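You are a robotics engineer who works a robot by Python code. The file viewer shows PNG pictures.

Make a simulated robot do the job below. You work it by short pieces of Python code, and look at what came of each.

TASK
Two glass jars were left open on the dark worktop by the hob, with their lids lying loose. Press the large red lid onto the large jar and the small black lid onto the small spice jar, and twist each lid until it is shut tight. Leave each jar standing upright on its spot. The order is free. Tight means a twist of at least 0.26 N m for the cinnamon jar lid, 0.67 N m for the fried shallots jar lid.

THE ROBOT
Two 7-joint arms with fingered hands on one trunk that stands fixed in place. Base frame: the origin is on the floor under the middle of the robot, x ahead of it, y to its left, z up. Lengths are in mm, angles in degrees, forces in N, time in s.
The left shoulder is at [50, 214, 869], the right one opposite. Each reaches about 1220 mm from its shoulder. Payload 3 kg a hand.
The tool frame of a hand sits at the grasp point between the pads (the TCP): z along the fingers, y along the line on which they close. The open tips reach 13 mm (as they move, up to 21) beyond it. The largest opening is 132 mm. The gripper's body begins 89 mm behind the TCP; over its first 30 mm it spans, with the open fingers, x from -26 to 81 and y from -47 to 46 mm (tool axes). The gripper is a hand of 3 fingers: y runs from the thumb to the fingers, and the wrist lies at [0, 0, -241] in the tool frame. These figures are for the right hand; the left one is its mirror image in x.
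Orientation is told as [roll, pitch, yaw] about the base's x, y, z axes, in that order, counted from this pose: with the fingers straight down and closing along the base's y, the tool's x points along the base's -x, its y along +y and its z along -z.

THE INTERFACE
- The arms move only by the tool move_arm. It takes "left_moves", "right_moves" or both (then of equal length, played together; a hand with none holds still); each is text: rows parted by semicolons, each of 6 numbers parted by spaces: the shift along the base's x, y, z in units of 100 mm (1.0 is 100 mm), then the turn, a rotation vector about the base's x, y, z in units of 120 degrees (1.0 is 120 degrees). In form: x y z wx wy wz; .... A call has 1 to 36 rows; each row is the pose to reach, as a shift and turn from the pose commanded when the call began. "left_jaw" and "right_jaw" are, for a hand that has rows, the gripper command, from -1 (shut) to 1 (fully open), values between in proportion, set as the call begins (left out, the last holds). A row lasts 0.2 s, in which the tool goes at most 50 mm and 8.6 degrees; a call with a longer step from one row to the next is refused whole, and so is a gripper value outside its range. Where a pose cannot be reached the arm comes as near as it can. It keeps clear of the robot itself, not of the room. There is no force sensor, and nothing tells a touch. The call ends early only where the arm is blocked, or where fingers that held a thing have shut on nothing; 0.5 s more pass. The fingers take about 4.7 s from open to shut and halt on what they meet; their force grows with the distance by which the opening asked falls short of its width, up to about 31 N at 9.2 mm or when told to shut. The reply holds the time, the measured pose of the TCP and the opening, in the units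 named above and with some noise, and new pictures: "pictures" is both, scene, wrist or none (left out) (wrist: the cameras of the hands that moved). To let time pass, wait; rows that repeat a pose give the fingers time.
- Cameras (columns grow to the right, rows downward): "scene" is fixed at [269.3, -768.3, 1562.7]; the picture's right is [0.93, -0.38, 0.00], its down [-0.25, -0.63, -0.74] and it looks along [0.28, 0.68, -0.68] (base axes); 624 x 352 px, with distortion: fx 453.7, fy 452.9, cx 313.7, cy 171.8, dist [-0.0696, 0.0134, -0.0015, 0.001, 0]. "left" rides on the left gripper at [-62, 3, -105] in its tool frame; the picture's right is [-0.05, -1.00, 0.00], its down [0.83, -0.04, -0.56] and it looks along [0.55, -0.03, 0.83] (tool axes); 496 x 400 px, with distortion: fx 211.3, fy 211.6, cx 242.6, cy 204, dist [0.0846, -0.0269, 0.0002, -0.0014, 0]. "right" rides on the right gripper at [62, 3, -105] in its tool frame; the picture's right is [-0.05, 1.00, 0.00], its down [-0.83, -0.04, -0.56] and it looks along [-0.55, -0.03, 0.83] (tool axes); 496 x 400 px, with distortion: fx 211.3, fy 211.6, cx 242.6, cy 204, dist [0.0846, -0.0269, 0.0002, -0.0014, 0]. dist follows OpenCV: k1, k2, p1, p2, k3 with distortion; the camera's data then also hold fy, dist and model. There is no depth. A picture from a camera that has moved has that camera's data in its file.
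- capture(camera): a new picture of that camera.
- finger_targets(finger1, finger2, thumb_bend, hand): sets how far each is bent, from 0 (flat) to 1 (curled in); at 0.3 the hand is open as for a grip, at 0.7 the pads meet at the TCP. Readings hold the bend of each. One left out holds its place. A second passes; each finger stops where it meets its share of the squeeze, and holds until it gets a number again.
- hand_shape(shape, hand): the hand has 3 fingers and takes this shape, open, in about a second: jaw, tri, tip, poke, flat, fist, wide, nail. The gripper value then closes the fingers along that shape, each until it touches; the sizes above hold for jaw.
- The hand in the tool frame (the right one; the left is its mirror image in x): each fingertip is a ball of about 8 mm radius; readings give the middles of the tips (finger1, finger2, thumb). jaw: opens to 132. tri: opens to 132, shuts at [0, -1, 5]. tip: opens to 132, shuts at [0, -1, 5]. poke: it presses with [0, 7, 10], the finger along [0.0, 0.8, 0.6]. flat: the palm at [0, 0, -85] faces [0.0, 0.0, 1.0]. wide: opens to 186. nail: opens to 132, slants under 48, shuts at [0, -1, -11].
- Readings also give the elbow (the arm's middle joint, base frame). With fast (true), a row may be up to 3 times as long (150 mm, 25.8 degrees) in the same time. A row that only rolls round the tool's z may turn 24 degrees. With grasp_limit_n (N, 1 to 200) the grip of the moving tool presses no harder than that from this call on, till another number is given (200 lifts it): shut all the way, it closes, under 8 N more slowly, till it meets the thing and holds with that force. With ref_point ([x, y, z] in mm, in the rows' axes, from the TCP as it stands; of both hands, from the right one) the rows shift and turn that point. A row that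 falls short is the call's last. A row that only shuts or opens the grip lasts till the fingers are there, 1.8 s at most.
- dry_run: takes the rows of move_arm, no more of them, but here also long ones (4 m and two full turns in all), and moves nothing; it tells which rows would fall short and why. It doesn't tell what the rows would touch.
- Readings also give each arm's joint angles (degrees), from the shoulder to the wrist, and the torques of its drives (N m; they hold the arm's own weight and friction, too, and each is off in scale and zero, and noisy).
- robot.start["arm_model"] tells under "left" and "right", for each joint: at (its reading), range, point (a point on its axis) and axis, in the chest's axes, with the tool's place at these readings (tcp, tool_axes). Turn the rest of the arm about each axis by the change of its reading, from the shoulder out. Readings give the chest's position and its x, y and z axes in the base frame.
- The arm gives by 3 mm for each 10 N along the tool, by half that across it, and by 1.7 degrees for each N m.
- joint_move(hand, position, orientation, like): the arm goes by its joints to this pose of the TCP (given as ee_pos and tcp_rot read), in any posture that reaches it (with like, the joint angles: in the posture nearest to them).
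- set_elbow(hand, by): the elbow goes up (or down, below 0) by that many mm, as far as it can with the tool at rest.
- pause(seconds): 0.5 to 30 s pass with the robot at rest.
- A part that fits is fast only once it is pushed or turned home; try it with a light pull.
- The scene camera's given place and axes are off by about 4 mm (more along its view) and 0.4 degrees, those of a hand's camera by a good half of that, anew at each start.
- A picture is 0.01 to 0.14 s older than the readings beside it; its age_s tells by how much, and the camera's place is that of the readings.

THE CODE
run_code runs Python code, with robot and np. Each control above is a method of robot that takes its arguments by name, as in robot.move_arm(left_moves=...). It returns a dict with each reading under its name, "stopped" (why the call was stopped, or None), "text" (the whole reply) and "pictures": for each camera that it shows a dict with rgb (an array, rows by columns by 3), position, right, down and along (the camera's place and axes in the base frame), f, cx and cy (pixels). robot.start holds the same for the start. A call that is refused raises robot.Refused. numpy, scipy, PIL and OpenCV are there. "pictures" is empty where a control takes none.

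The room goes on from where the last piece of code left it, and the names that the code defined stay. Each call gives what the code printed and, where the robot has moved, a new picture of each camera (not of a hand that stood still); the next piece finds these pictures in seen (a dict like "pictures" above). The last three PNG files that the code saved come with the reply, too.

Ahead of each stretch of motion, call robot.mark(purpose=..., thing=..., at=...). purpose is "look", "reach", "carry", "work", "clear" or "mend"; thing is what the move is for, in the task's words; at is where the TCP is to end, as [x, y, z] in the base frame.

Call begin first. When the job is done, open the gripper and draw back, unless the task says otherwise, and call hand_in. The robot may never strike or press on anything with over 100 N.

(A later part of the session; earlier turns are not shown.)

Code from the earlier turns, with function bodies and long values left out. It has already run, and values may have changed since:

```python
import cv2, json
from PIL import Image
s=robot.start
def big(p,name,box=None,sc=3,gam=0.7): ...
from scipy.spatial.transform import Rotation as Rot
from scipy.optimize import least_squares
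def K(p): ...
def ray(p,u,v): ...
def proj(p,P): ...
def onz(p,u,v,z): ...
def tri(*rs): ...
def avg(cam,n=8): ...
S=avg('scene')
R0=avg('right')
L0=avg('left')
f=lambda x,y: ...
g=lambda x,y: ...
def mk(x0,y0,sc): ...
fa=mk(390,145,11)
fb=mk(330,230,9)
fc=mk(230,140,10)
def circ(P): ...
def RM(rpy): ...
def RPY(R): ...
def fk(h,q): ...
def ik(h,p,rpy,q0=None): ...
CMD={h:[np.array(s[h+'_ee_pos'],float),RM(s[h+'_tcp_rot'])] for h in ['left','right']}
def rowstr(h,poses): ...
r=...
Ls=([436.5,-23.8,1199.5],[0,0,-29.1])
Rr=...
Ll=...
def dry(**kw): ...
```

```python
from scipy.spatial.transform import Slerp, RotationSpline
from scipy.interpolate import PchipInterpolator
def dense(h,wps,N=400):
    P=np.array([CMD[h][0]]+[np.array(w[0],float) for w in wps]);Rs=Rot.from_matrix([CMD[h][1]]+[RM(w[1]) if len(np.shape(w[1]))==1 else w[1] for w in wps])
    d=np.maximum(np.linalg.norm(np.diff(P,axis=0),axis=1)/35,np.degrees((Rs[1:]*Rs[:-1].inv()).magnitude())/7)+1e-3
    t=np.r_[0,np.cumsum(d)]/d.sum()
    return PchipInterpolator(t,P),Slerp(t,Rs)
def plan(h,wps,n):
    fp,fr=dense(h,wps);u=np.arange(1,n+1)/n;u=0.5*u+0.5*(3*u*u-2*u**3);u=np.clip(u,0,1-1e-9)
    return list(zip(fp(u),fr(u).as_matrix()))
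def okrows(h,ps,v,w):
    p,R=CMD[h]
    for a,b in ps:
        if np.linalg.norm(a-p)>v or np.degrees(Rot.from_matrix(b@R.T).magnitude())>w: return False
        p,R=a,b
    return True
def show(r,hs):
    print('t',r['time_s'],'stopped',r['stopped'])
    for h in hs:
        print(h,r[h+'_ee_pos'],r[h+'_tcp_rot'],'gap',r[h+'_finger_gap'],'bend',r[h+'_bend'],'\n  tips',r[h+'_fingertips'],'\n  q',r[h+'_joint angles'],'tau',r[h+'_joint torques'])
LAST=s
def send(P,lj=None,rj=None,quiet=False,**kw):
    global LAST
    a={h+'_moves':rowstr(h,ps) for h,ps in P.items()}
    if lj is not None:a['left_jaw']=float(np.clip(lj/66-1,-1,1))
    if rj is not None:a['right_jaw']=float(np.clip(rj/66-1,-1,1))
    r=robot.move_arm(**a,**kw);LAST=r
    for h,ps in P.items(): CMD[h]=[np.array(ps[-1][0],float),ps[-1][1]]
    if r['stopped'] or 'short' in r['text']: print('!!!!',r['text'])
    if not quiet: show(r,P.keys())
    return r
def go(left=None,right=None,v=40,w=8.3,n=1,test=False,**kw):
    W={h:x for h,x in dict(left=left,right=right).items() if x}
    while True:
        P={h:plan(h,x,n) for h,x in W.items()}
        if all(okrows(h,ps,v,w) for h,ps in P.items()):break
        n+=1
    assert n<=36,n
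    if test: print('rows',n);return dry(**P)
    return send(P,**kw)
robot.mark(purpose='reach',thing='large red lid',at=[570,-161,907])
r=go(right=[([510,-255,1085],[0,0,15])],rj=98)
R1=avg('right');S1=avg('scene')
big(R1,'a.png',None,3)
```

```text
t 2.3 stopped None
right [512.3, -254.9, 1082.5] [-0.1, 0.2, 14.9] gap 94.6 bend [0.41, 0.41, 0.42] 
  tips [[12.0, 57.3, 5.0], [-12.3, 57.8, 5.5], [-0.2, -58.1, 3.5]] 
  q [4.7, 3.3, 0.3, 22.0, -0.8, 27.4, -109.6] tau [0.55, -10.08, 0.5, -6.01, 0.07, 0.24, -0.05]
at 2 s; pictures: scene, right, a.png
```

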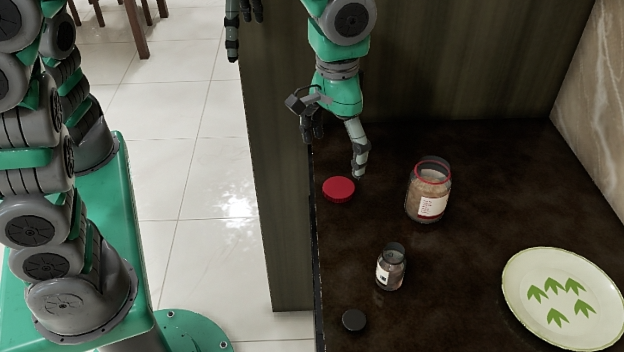

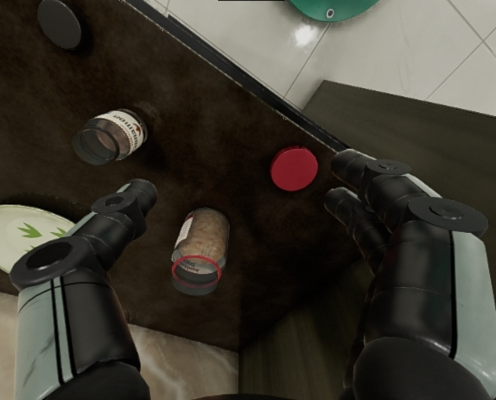

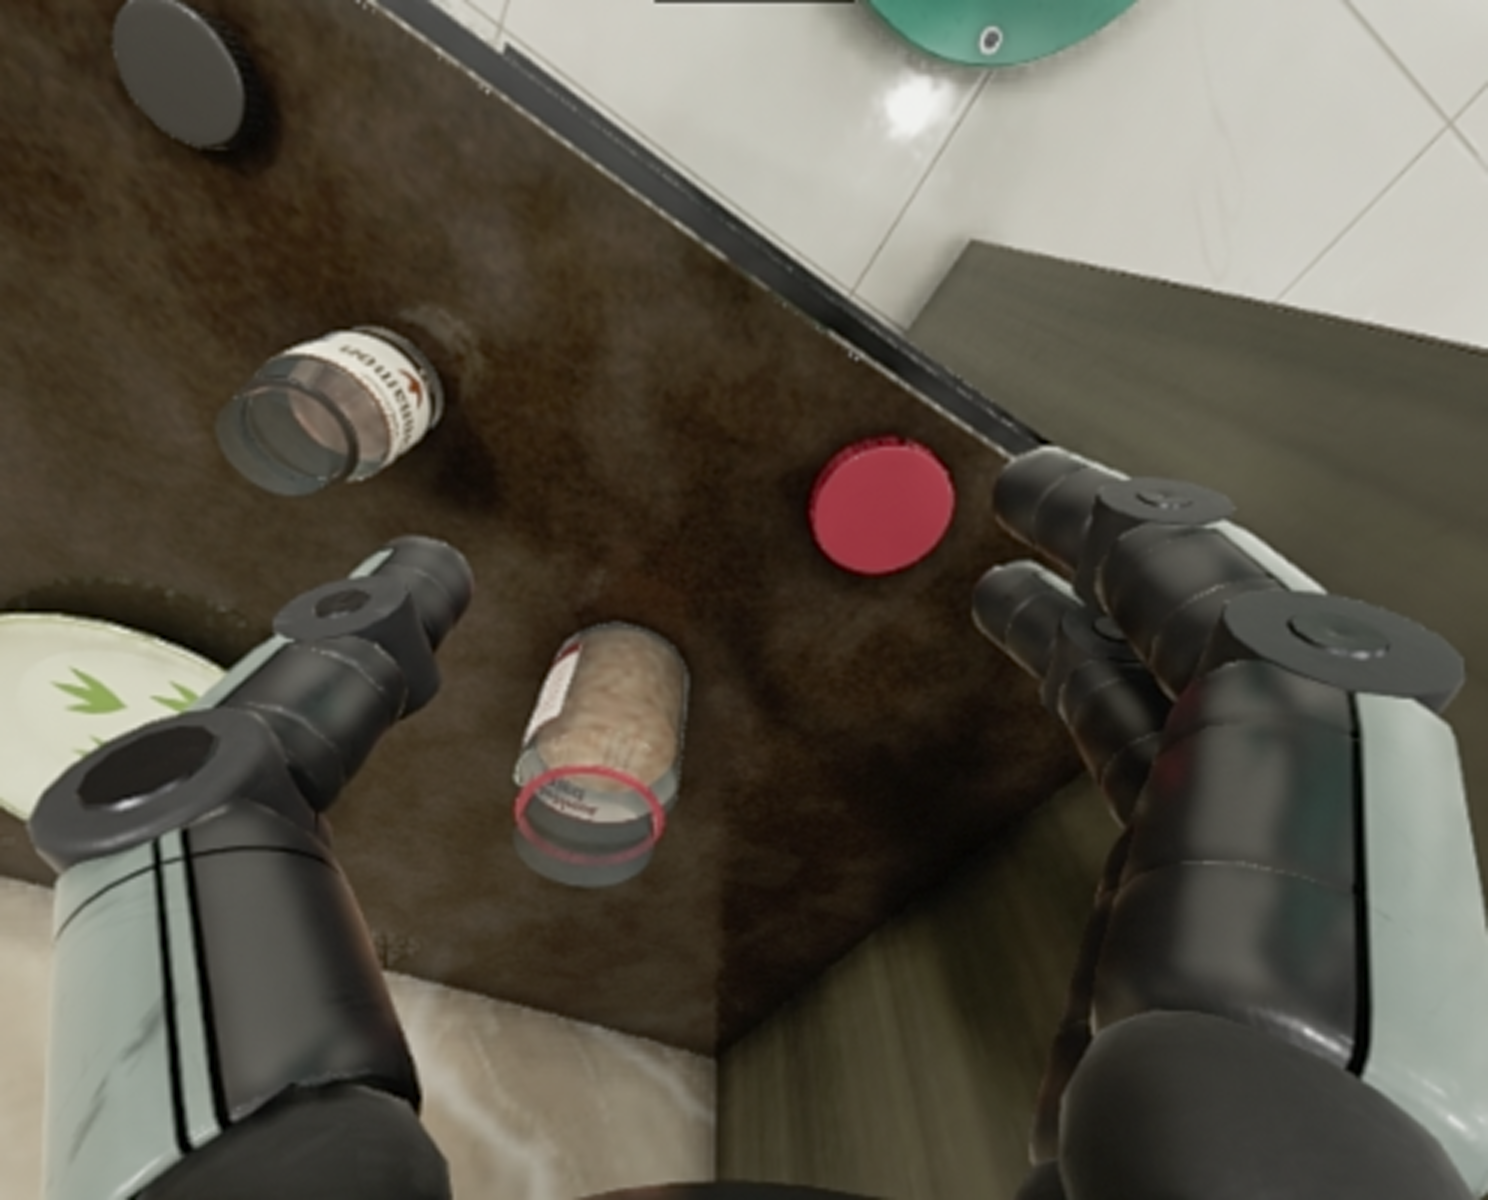

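```python
print('red',tri(ray(R1,*g(884,509)),ray(R0,*g(1240,397))),tri(ray(R1,*g(884,509)),ray(S,*f(194,287))))
print('black',tri(ray(R1,*g(178,65)),ray(R0,*g(753,507))),tri(ray(R1,*g(178,65)),ray(S,*f(271,948))))
print('ring',tri(ray(R1,*g(590,817)),ray(S,*fa(466,297))))
print('small top',tri(ray(R1,*g(273,443)),ray(S,*f(473,603))),tri(ray(R1,*g(273,443)),ray(R0,*g(902,626))))
print('corner',tri(ray(R1,*g(718,1057)),ray(S,1375/2.5,295/2.5)))
big(R1,'a.png',(155,200,245,305),10)
big(R1,'b.png',(62,98,162,178),10)
big(R1,'c.png',(260,135,330,200),12)
print(R1['position'],seen['right']['position'],r['pictures'])
```

```text
red (array([ 562.6, -167.3,  901.6]), [0.9, 0.9]) (array([ 564. , -170.1,  907.1]), [3.0, 3.0])
black (array([ 462.6, -450.3,  905.7]), [0.2, 0.2]) (array([ 464.5, -451.2,  905.3]), [2.1, 2.1])
ring (array([ 702.2, -280.7,  995.8]), [2.0, 2.0])
small top (array([ 556.5, -400.6,  977.3]), [1.9, 1.9]) (array([ 552.6, -398.2,  979.6]), [0.6, 0.6])
corner (array([1194.5, -122.3,  879.2]), [2.4, 2.4])
[ 451.9 -268.4 1188.6] [ 451.9 -268.4 1188.6] {}
at 2 s; pictures: a.png, b.png, c.png
```

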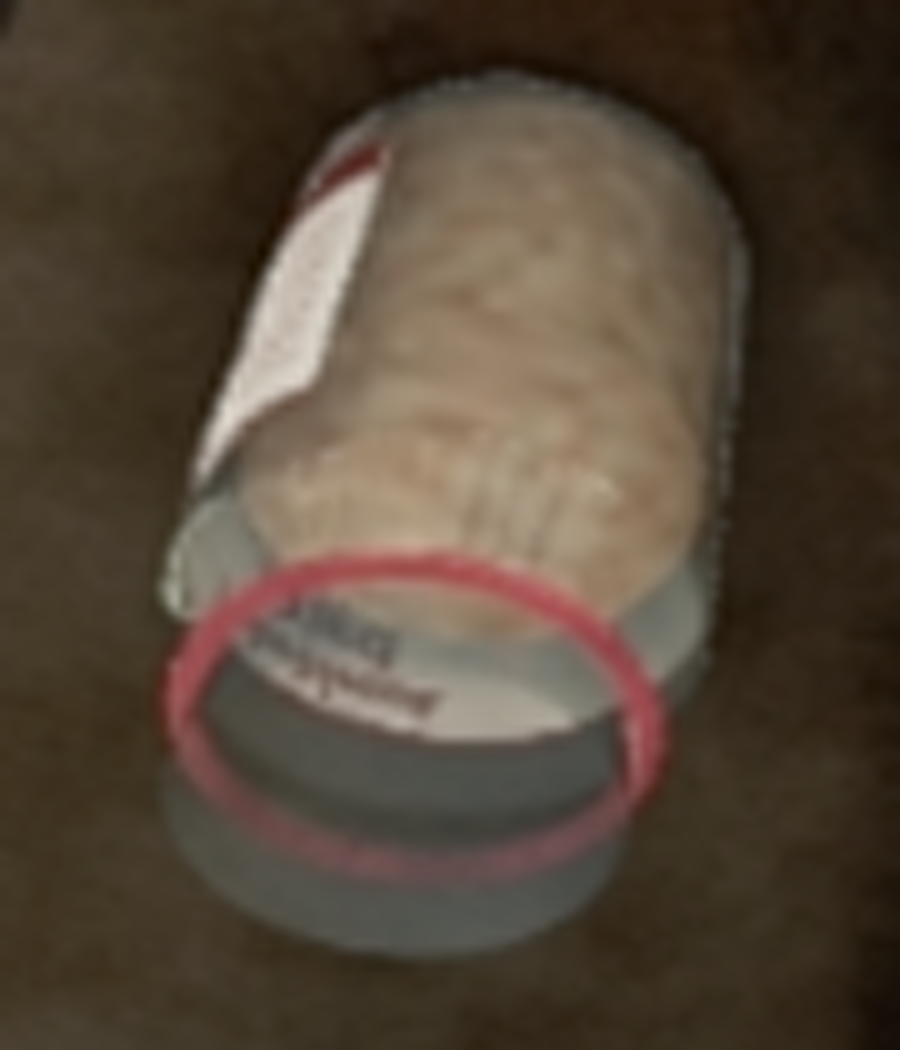

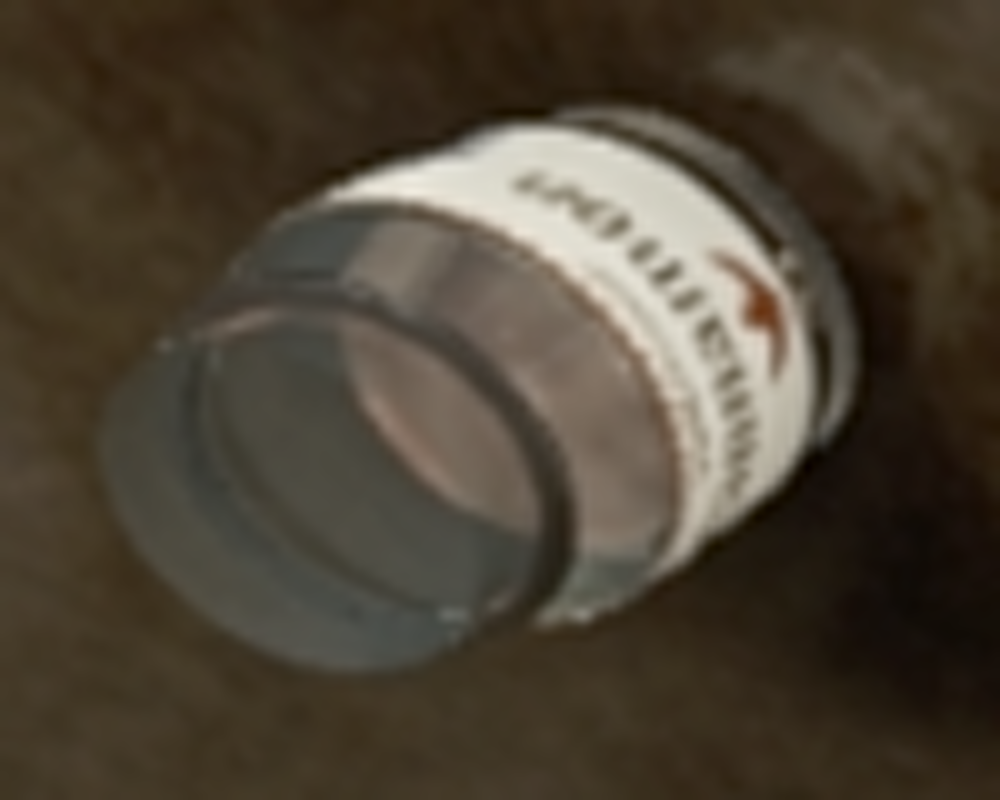

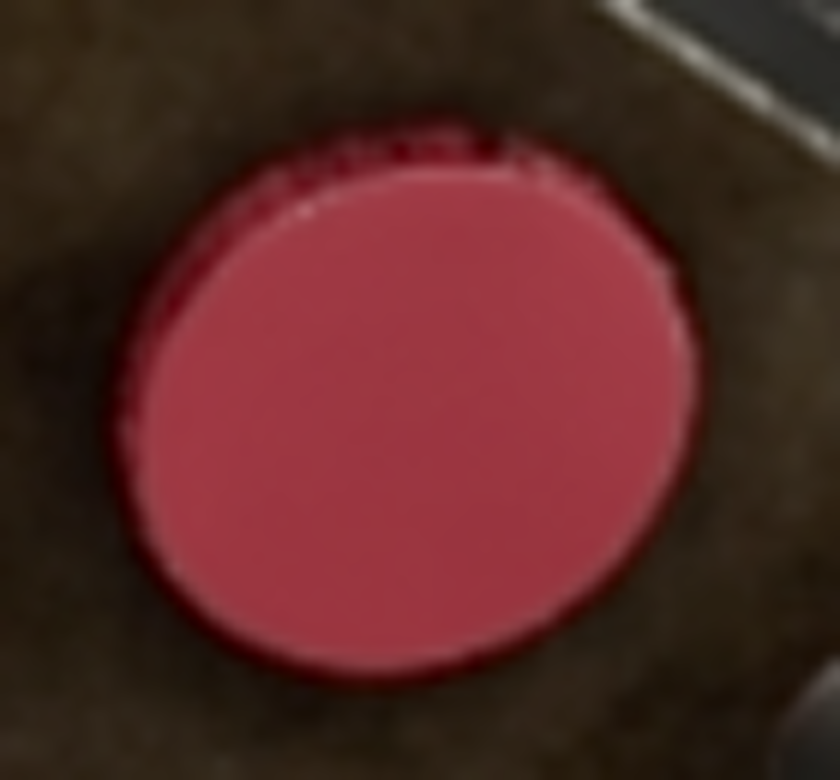

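```python
robot.mark(purpose='reach',thing='large red lid',at=[563,-167,903])
r=go(right=[([562,-167,945],[0,0,70])])
R2=avg('right');S2=avg('scene');r2=r
big(R2,'a.png',None,3);big(S2,'b.png',(280,90,400,220),8)
print(R2['position'])
```

```text
t 4.6 stopped None
right [560.5, -164.7, 943.7] [0.3, 0.1, 70.1] gap 94.6 bend [0.4, 0.4, 0.42] 
  tips [[12.0, 57.3, 5.0], [-12.3, 57.8, 5.5], [-0.2, -58.1, 3.5]] 
  q [-11.1, 7.2, 6.5, 24.2, -13.7, 20.6, -147.3] tau [-0.14, -10.66, -0.75, -6.11, 0.08, 0.56, -0.05]
[ 537.6 -223.2 1047.7]
at 5 s; pictures: scene, right, a.png, b.png
```

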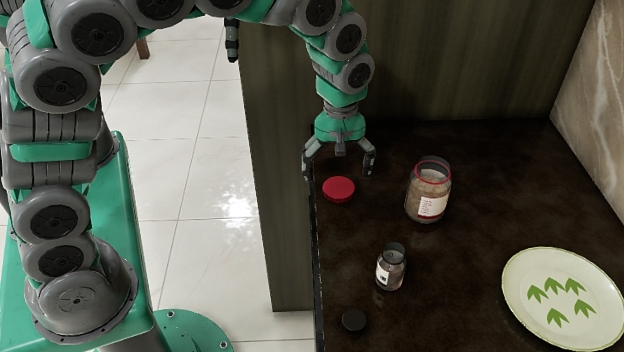

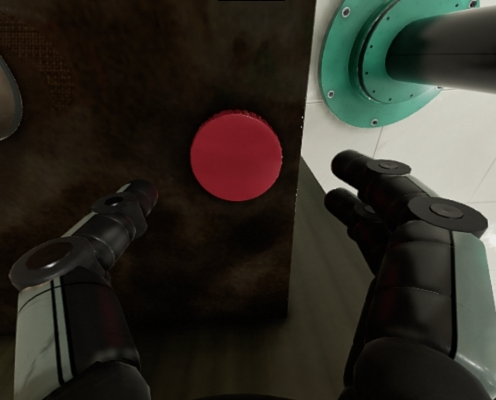

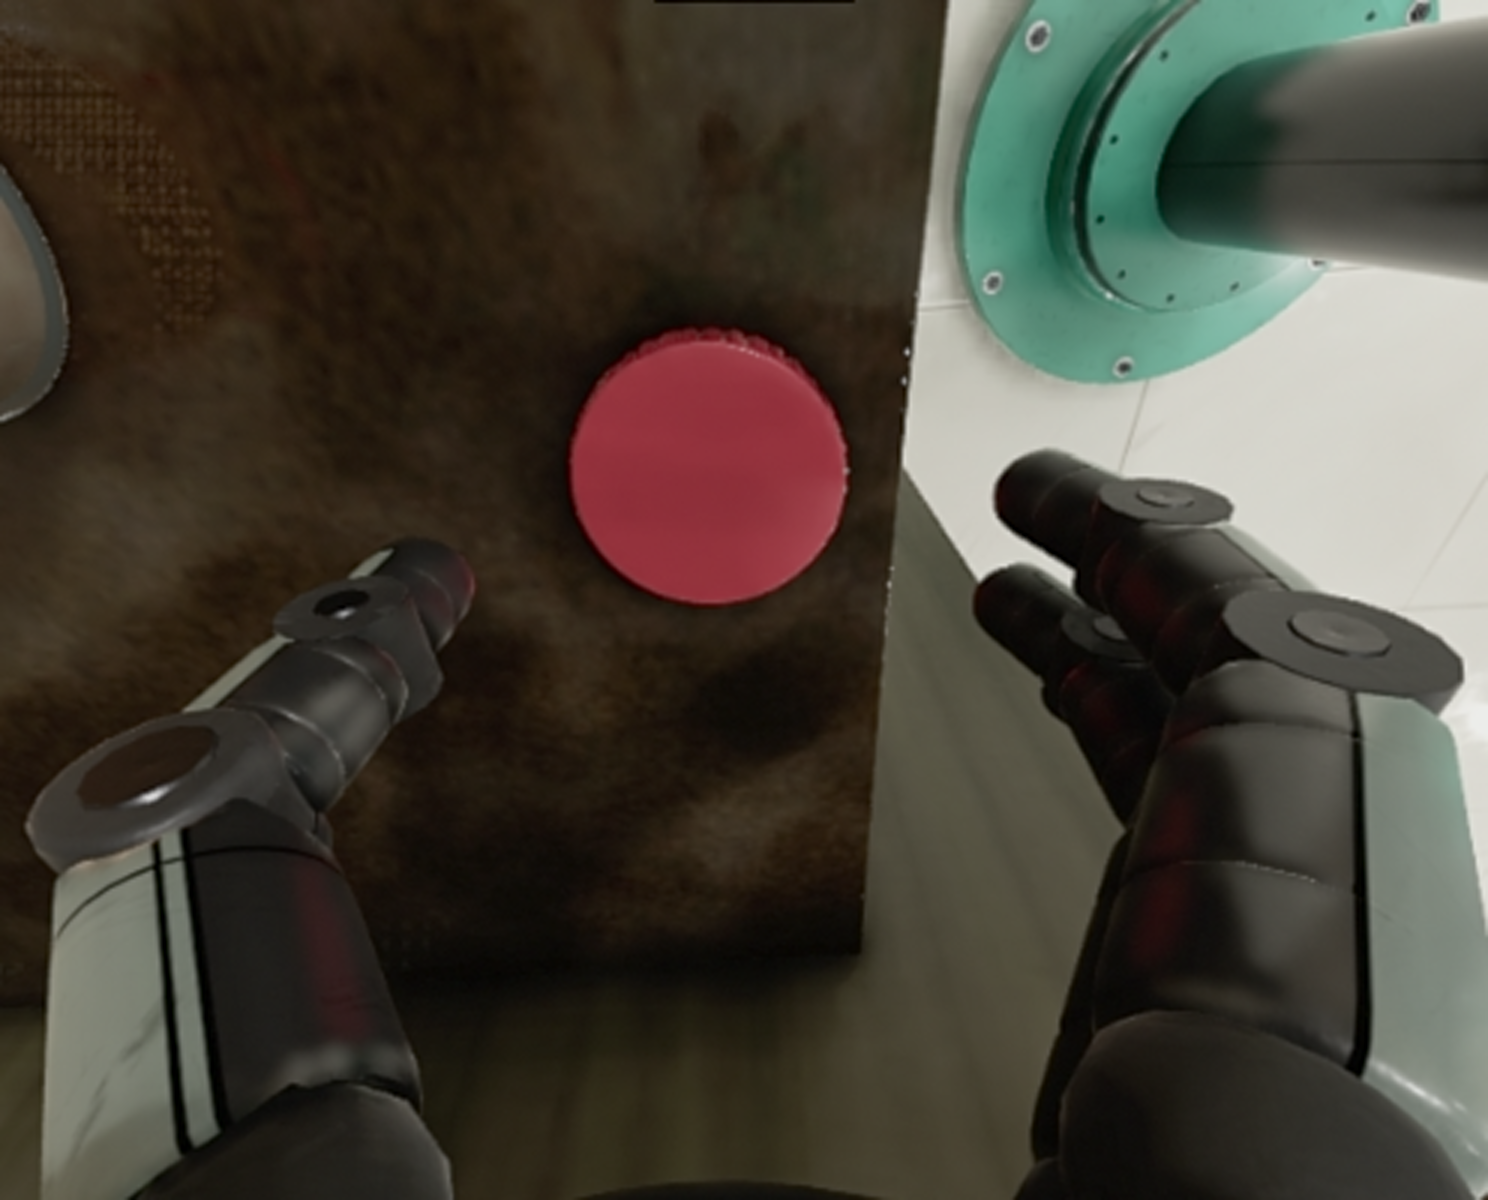

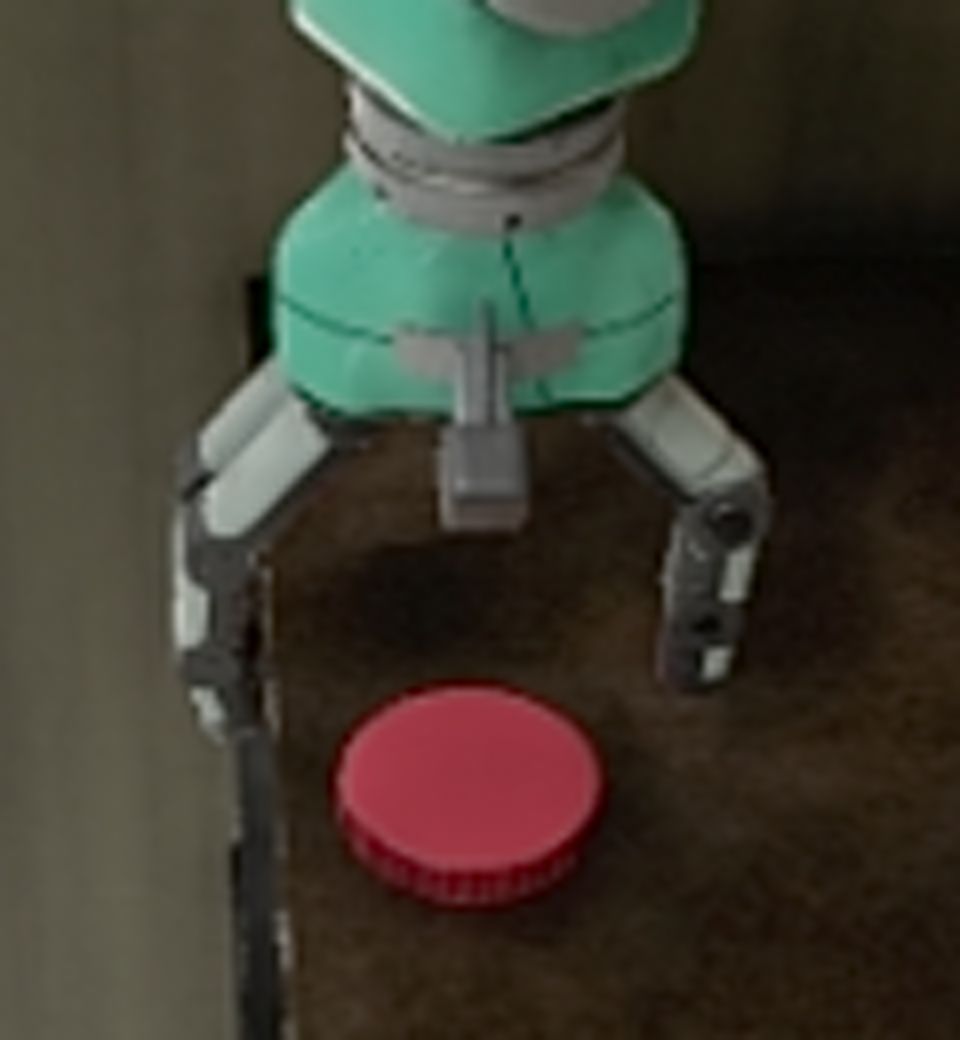

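```python
from scipy.ndimage import map_coordinates
def campose_tool(p,h,rd):
    R=RM(rd[h+'_tcp_rot']);return R.T@(p['position']-np.array(rd[h+'_ee_pos'])),R.T@np.array([p['right'],p['down'],p['along']]).T
with np.printoptions(precision=3):
    print(*campose_tool(R0,'right',s),*campose_tool(R2,'right',r2),*campose_tool(L0,'left',s),sep='\n')
def ortho(M):
    u,_,v=np.linalg.svd(M);return u@v
CT={'right':(np.array([62.,3,-105]),ortho(np.array([[-.0523,.9986,0],[-.8303,-.0435,-.5556],[-.5548,-.0291,.8315]]).T)),
    'left':(np.array([-62.,3,-105]),ortho(np.array([[-.0523,-.9986,0],[.8303,-.0435,-.5556],[.5548,-.0291,.8315]]).T))}
def edgepts(p,c,rad,ch=None,angs=range(0,360,15),w=2.5,sign=-1):
    im=p['rgb'].astype(float);im=im@np.array([.3,.59,.11] if ch is None else ch);out=[]
    for a in np.radians(list(angs)):
        e=np.array([np.cos(a),np.sin(a),0]);t=np.array([-e[1],e[0],0])
        u0,u1,u2=proj(p,[c+rad*e,c+rad*e+t*.5,c+(rad+1)*e]);n=np.array([u1[1]-u0[1],u0[0]-u1[0]]);n/=np.linalg.norm(n)
        if n@(u2-u0)<0:n=-n
        ts=np.arange(-w,w,.1);q=u0+ts[:,None]*n
        d=sign*np.gradient(map_coordinates(im,[q[:,1],q[:,0]],order=3));out.append(q[np.argmax(d)])
    return np.array(out)
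def over(p,name,box,sc,pts=(),curves=(),gam=.7):
    im=p['rgb'][box[1]:box[3],box[0]:box[2]];im=cv2.resize((255*(im/255.)**gam).astype(np.uint8),None,fx=sc,fy=sc,interpolation=cv2.INTER_CUBIC)
    T=lambda q:np.round((np.array(q)-box[:2]+.5)*sc-.5).astype(np.int32)
    for q in pts: cv2.circle(im,tuple(int(a) for a in T(q)),2,(0,255,0),-1)
    for c in curves:
        for q in T(c): cv2.circle(im,(int(q[0]),int(q[1])),1,(0,255,255),-1)
    if name: Image.fromarray(im).save(name)
    return im
def lidpts(p,uv,z,rad,**k):
    c=onz(p,*uv,z)
    for w in (2.5,1.2):
        q=edgepts(p,c,rad,w=w,**k);cc,d,sd=circ([onz(p,*a,z) for a in q]);c=np.r_[cc,z];rad=d/2
    print(cc,d,sd);return q
OB=[]
for nm,p,uv in [('S',S,f(194,287)),('R0',R0,g(1240,397)),('R1',R1,g(884,509)),('R2',R2,g(710,478))]:
    OB.append((nm,'redtop',lidpts(p,uv,903,33.5)))
for nm,p,uv in [('S',S,f(271,948)),('R0',R0,g(753,507)),('R1',R1,g(178,65))]:
    q=lidpts(p,uv,903,19.5);OB.append((nm,'blacktop',q[q[:,1]>2]))
over(R2,'a.png',(180,100,295,210),9,OB[3][2]);over(S,'b.png',(315,170,365,210),18,OB[0][2])
big(R2,'c.png',(110,140,380,230),6,0.5)
```

```text
[  60.133    4.082 -104.7  ]
[[-0.053 -0.83  -0.555]
 [ 0.999 -0.044 -0.029]
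 [-0.    -0.556  0.832]]
[  62.983    2.164 -103.88 ]
[[-0.052 -0.83  -0.555]
 [ 0.999 -0.042 -0.031]
 [ 0.002 -0.556  0.831]]
[ -61.179    2.35  -104.3  ]
[[-0.05   0.831  0.554]
 [-0.999 -0.042 -0.027]
 [ 0.001 -0.555  0.832]]
[ 569.2 -164.6] 67.0 0.43
[ 562.7 -168.2] 66.1 0.38
[ 564.4 -169. ] 66.5 0.51
[ 564.8 -170.2] 66.8 0.48
[ 467.2 -450.2] 38.9 0.35
[ 463.3 -451.2] 38.7 0.3
[ 464.8 -452.4] 38.6 0.3
at 5 s; pictures: a.png, b.png, c.png
```

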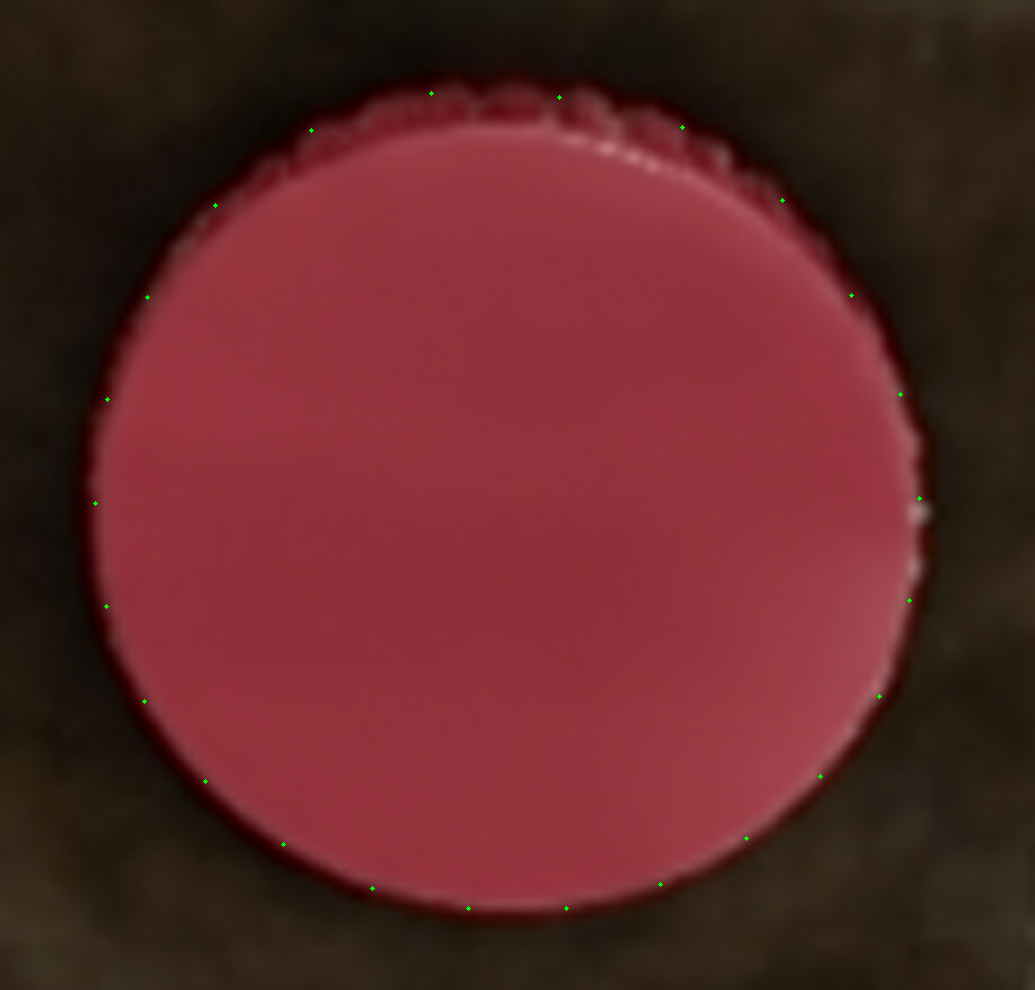

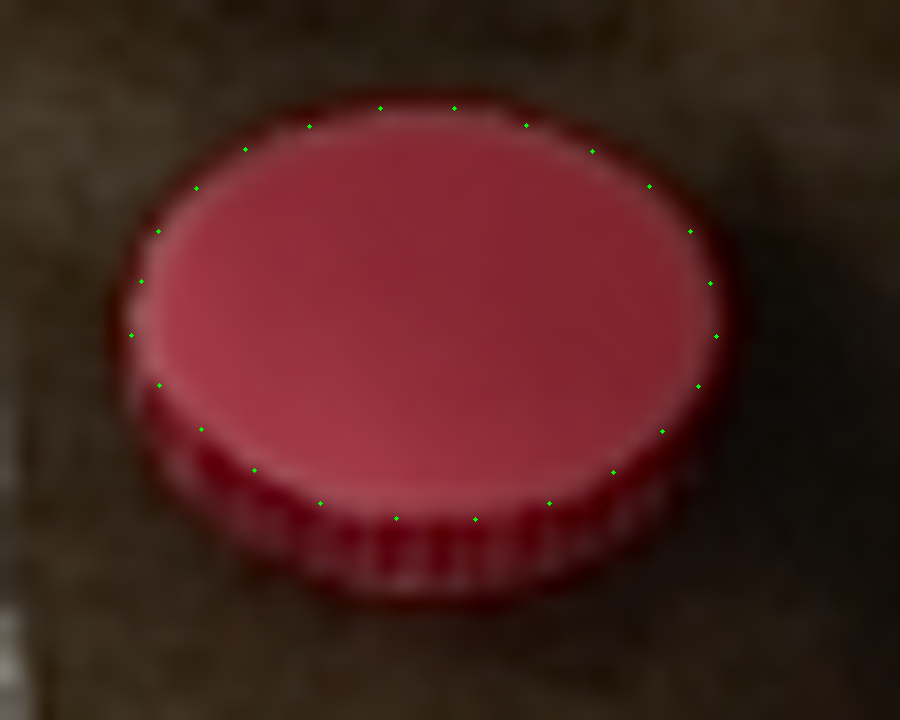

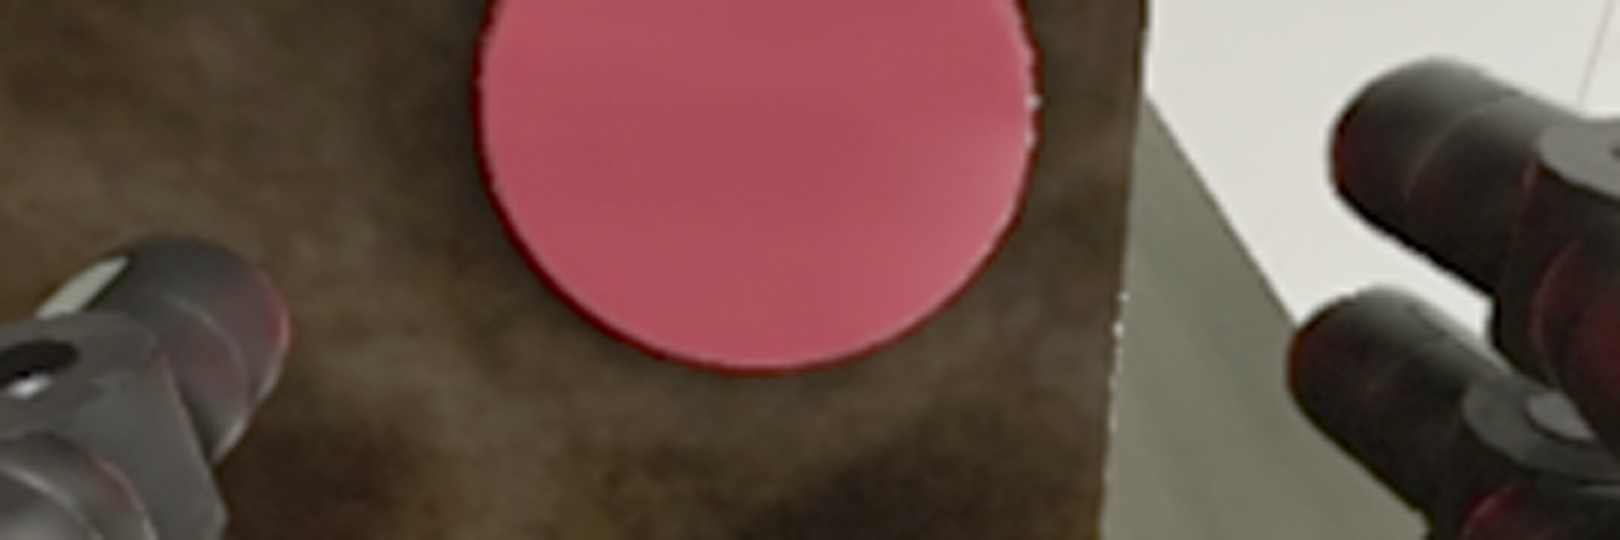

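```python
def tcp_of(p,h):
    Rc=ortho(np.array([p['right'],p['down'],p['along']]).T);R=Rc@CT[h][1].T
    return p['position']-R@CT[h][0],R
for p in (R0,R1,R2):
    a,b=tcp_of(p,'right');print(a,RPY(b).round(2).tolist())
OB[3]=('R2','redtop',edgepts(R2,np.array([565.1,-169.4,903]),33.0,w=1.3))
OB[2]=('R1','redtop',edgepts(R1,np.array([564.9,-168.6,903]),32.8,w=1.0))
PIC={'S':(S,'scene'),'R0':(R0,'right'),'R1':(R1,'right'),'R2':(R2,'right')}
ha=mk(155,200,10);hb=mk(62,98,10);hc=mk(260,135,12)
def add(pn,on,fn,pts): OB.append((pn,on,np.array([fn(*q) for q in pts])))
OB=OB[:7]
add('S','redbot',mk(315,170,18),[(165,470),(240,545),(330,585),(430,598),(530,585),(620,545)])
add('R2','redbot',mk(180,100,9),[(311,130),(431,91),(500,86),(559,92),(682,127)])
add('S','bigring',fa,[(255,265),(300,190),(430,158),(560,185),(660,270),(676,335),(620,410),(500,437),(370,405),(280,335)])
add('R1','bigring',ha,[(165,700),(200,615),(290,565),(400,550),(520,570),(620,640),(666,735),(620,830),(440,882),(300,850),(200,780)])
add('S','bigtop',fa,[(350,135),(450,108),(560,128),(640,195),(666,255)])
add('R1','bigtop',ha,[(162,800),(190,870),(290,935),(420,958),(540,932),(615,865)])
add('S','bigbase',fa,[(175,755),(250,825),(390,866),(500,845),(575,785)])
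add('R1','bigbase',ha,[(350,125),(430,82),(510,70),(620,97),(710,175)])
add('S','smallbase',fb,[(408,430),(425,490),(470,530),(540,551),(610,530),(650,480)])
add('R1','smallbase',hb,[(600,103),(690,122),(780,195),(840,285),(862,365)])
add('R0','smallbase',fc,[(520,460),(560,405),(620,383),(690,397)])
add('S','smalltop',fb,[(520,120),(575,105),(640,128),(676,195)])
add('R0','smalltop',fc,[(610,710),(640,752),(700,769),(760,745),(793,685)])
add('R1','smalltop',hb,[(130,370),(98,445),(130,545),(220,630),(350,675),(440,652)])
add('S','smallring',fb,[(470,220),(500,278),(580,311),(650,288),(678,230)])
add('R1','smallring',hb,[(205,305),(290,285),(400,312),(510,400),(572,500),(560,585),(200,490),(280,580)])
OBJ=dict(redx=565,redy=-169,redz=903,redr=33,redr2=34,blkx=464,blky=-452,blkz=903,blkr=19.5,zt=887,bx=703,by=-280,bzr=996,brr=35,bzt=1010,brt=31,brb=39,sx=556,sy=-400,szt=977,srt=17,szr=966,srr=19,srb=23.5)
def CIR(o): return dict(redtop=(o['redx'],o['redy'],o['redz'],o['redr']),redbot=(o['redx'],o['redy'],o['zt']+.5,o['redr2']),blacktop=(o['blkx'],o['blky'],o['blkz'],o['blkr']),
  bigring=(o['bx'],o['by'],o['bzr'],o['brr']),bigtop=(o['bx'],o['by'],o['bzt'],o['brt']),bigbase=(o['bx'],o['by'],o['zt']+4,o['brb']),
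  smalltop=(o['sx'],o['sy'],o['szt'],o['srt']),smallring=(o['sx'],o['sy'],o['szr'],o['srr']),smallbase=(o['sx'],o['sy'],o['zt']+3,o['srb']))
CAL={k:np.zeros(6) for k in ['scene','right','left']}
def cor(p,cam,cal=None):
    d=(cal or CAL)[cam];Rc=ortho(np.array([p['right'],p['down'],p['along']]).T);q=dict(p)
    q['position']=p['position']+Rc@d[:3];Rn=Rc@Rot.from_rotvec(np.radians(d[3:])).as_matrix();q['right'],q['down'],q['along']=Rn.T;return q
def rays(p,uv):
    x=cv2.undistortPointsIter(np.array(uv,float)[:,None],K(p),p['dist'],None,None,(3,50,1e-9))[:,0]
    return x[:,:1]*p['right']+x[:,1:]*p['down']+p['along']
def cres(p,uv,c):
    d=rays(p,uv);P=p['position']+d*((c[2]-p['position'][2])/d[:,2])[:,None];e=P-np.array(c[:3]);e/=np.linalg.norm(e,axis=1)[:,None]
    Q=np.array(c[:3])+c[3]*e;u0=proj(p,Q);u1=proj(p,Q+.1*np.cross([0,0,1],e));t=u1-u0;t/=np.linalg.norm(t,axis=1)[:,None];dd=uv-u0
    return dd[:,0]*t[:,1]-dd[:,1]*t[:,0]
PTS=[[('S',(778/2.5-.3,312/2.5-.3)),('R2',g(861,954))],[('S',(1375/2.5-.3,295/2.5-.3)),('R1',g(718,1057))]]
EXTRA=lambda o,cal:[]
def bundle():
    global CAL,OBJ
    ks=list(OBJ)
    def un(x): return dict(zip(ks,x[18:])),dict(scene=x[:6],right=x[6:12],left=x[12:18])
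    def e(x):
        o,cal=un(x);C=CIR(o);P={k:cor(*v,cal) for k,v in PIC.items()}
        out=[cres(P[a],uv,C[b])/(0.3*np.sqrt(max(1,len(uv)/5)))*(0.4 if 'base' in b else 1) for a,b,uv in OB]
        for ob in PTS:
            X=np.mean([onz(P[a],*uv,o['zt']) for a,uv in ob],0);out+=[(proj(P[a],X)[0]-uv)/1. for a,uv in ob]
        out+=[x[:6]/[3,3,5,.3,.3,.3],x[6:12]/[1.6,1.6,2.5,.17,.17,.17],x[12:18]/[1.6,1.6,2.5,.17,.17,.17]]+EXTRA(o,cal)
        return np.concatenate(out)
    r=least_squares(e,np.r_[CAL['scene'],CAL['right'],CAL['left'],[OBJ[k] for k in ks]],loss='soft_l1',diff_step=None,jac='3-point')
    OBJ,CAL=un(r.x);sd=np.sqrt(np.diag(np.linalg.pinv(r.jac.T@r.jac)))
    print('cost',r.cost,len(r.fun));print({k:v.round(2).tolist() for k,v in CAL.items()});print(', '.join('%s %.1f±%.1f'%(k,OBJ[k],d) for k,d in zip(ks,sd[18:])))
bundle()
tp,tR=tcp_of(R2,'right')
tips=[tp+tR@np.array(t) for t in r2['right_fingertips']]
def ball(p,c,rad=8):
    d=c-p['position'];d/=np.linalg.norm(d);a=np.cross(d,[0,1,0.1]);a/=np.linalg.norm(a);b=np.cross(d,a)
    return proj(p,[c+rad*(a*np.cos(t)+b*np.sin(t)) for t in np.linspace(0,6.28,40)])
over(R2,'a.png',(110,140,380,230),6,curves=[ball(cor(R2,'right'),t) for t in tips],gam=.5)
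over(S2,'b.png',(290,140,390,210),12,curves=[ball(cor(S2,'scene'),t) for t in tips],gam=.5)
```

```text
[ 353.3 -400.9 1202.1] [0.02, -0.0, -29.22]
[ 512.2 -255.6 1083.4] [-0.07, 0.23, 14.89]
[ 561.2 -165.9  942.6] [0.16, 0.06, 70.1]
cost 28.75998288642908 285
{'scene': [1.18, 0.53, 1.13, -0.22, -0.16, 0.1], 'right': [-0.16, 0.16, -0.26, -0.12, -0.08, 0.25], 'left': [0.0, -0.0, 0.0, 0.0, -0.0, -0.0]}
redx 565.8±0.7, redy -168.6±0.5, redz 902.0±2.1, redr 33.2±0.2, redr2 33.5±0.4, blkx 464.5±0.9, blky -452.5±0.7, blkz 902.5±2.0, blkr 19.3±0.1, zt 889.1±2.2, bx 700.6±1.0, by -282.2±0.8, bzr 995.7±2.1, brr 34.2±0.3, bzt 1010.6±2.1, brt 29.8±0.4, brb 38.4±0.8, sx 556.8±0.8, sy -401.3±0.7, szt 976.6±2.0, srt 16.7±0.2, szr 962.3±2.0, srr 18.7±0.2, srb 23.4±0.5
at 5 s; pictures: a.png, b.png
```

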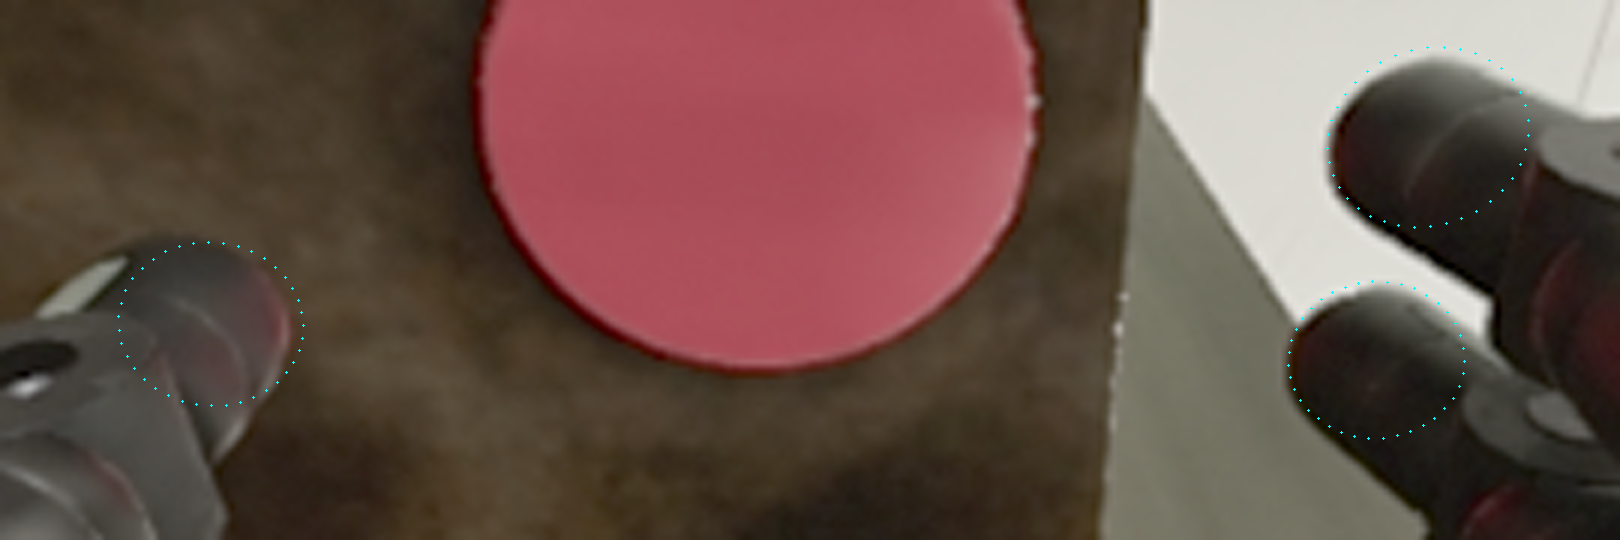

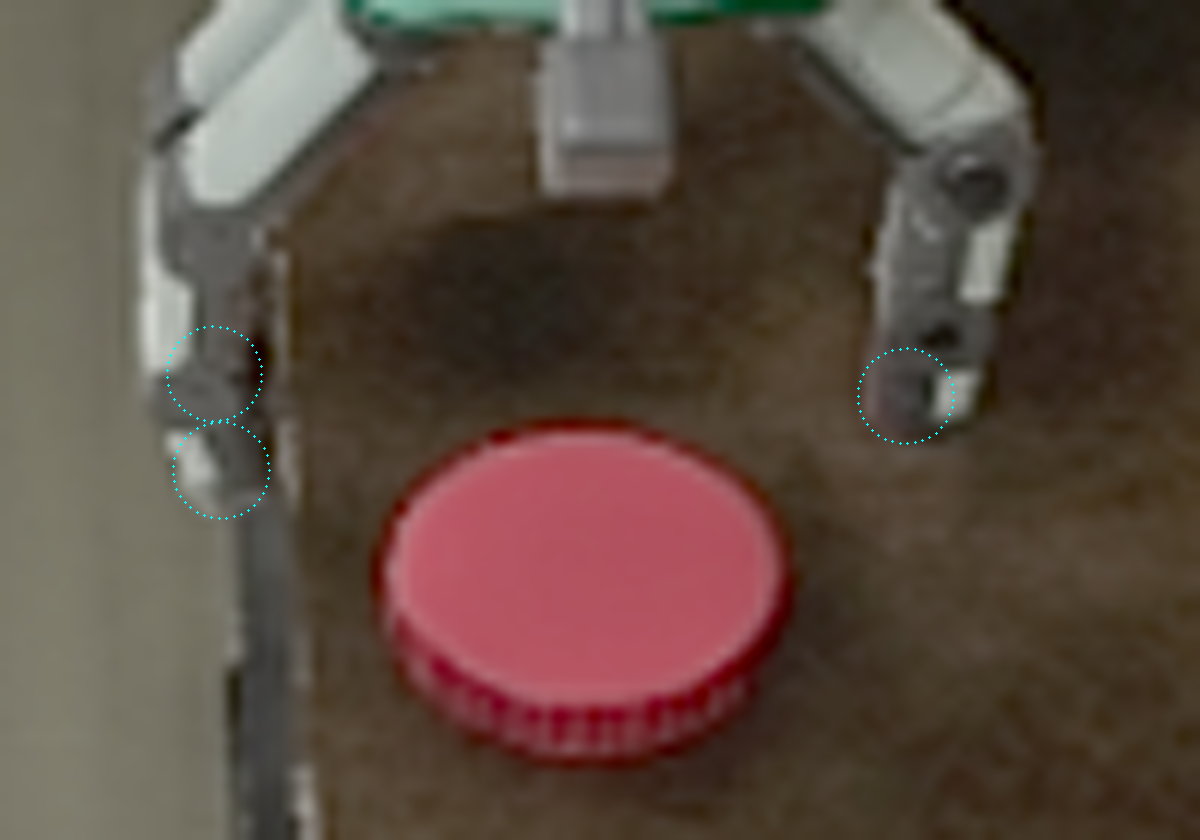

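```python
def state(h,n=6):
    p=avg(h,n);a,b=tcp_of(p,h);print(h,'true',a,RPY(b).round(2).tolist(),'minus cmd',a-CMD[h][0]);return p
robot.mark(purpose='reach',thing='large red lid',at=[566,-169,903])
r=go(right=[([567,-169.6,905],[0,0,70])],rj=84,v=14)
R3=state('right');S3=avg('scene')
big(R3,'a.png',(100,90,400,260),5,.55);big(S3,'b.png',(290,140,390,220),10,.55)
q=lidpts(cor(R3,'right'),proj(R3,[565.8,-168.6,902])[0],902,33.2)
```

```text
t 5.9 stopped None
right [567.3, -167.1, 905.6] [0.0, 0.0, 70.2] gap 81.8 bend [0.45, 0.45, 0.45] 
  tips [[11.6, 49.5, 5.2], [-11.1, 48.7, 4.9], [-0.3, -51.6, 3.9]] 
  q [-10.5, 8.3, 6.6, 24.9, -14.6, 18.6, -147.0] tau [0.37, -12.11, -2.6, -4.19, 0.07, 0.11, 0.03]
right true [ 568.9 -167.6  905.5] [0.02, 0.13, 70.27] minus cmd [1.9 2.  0.5]
[ 566.4 -167.9] 67.5 0.21
at 6 s; pictures: scene, right, a.png, b.png
```

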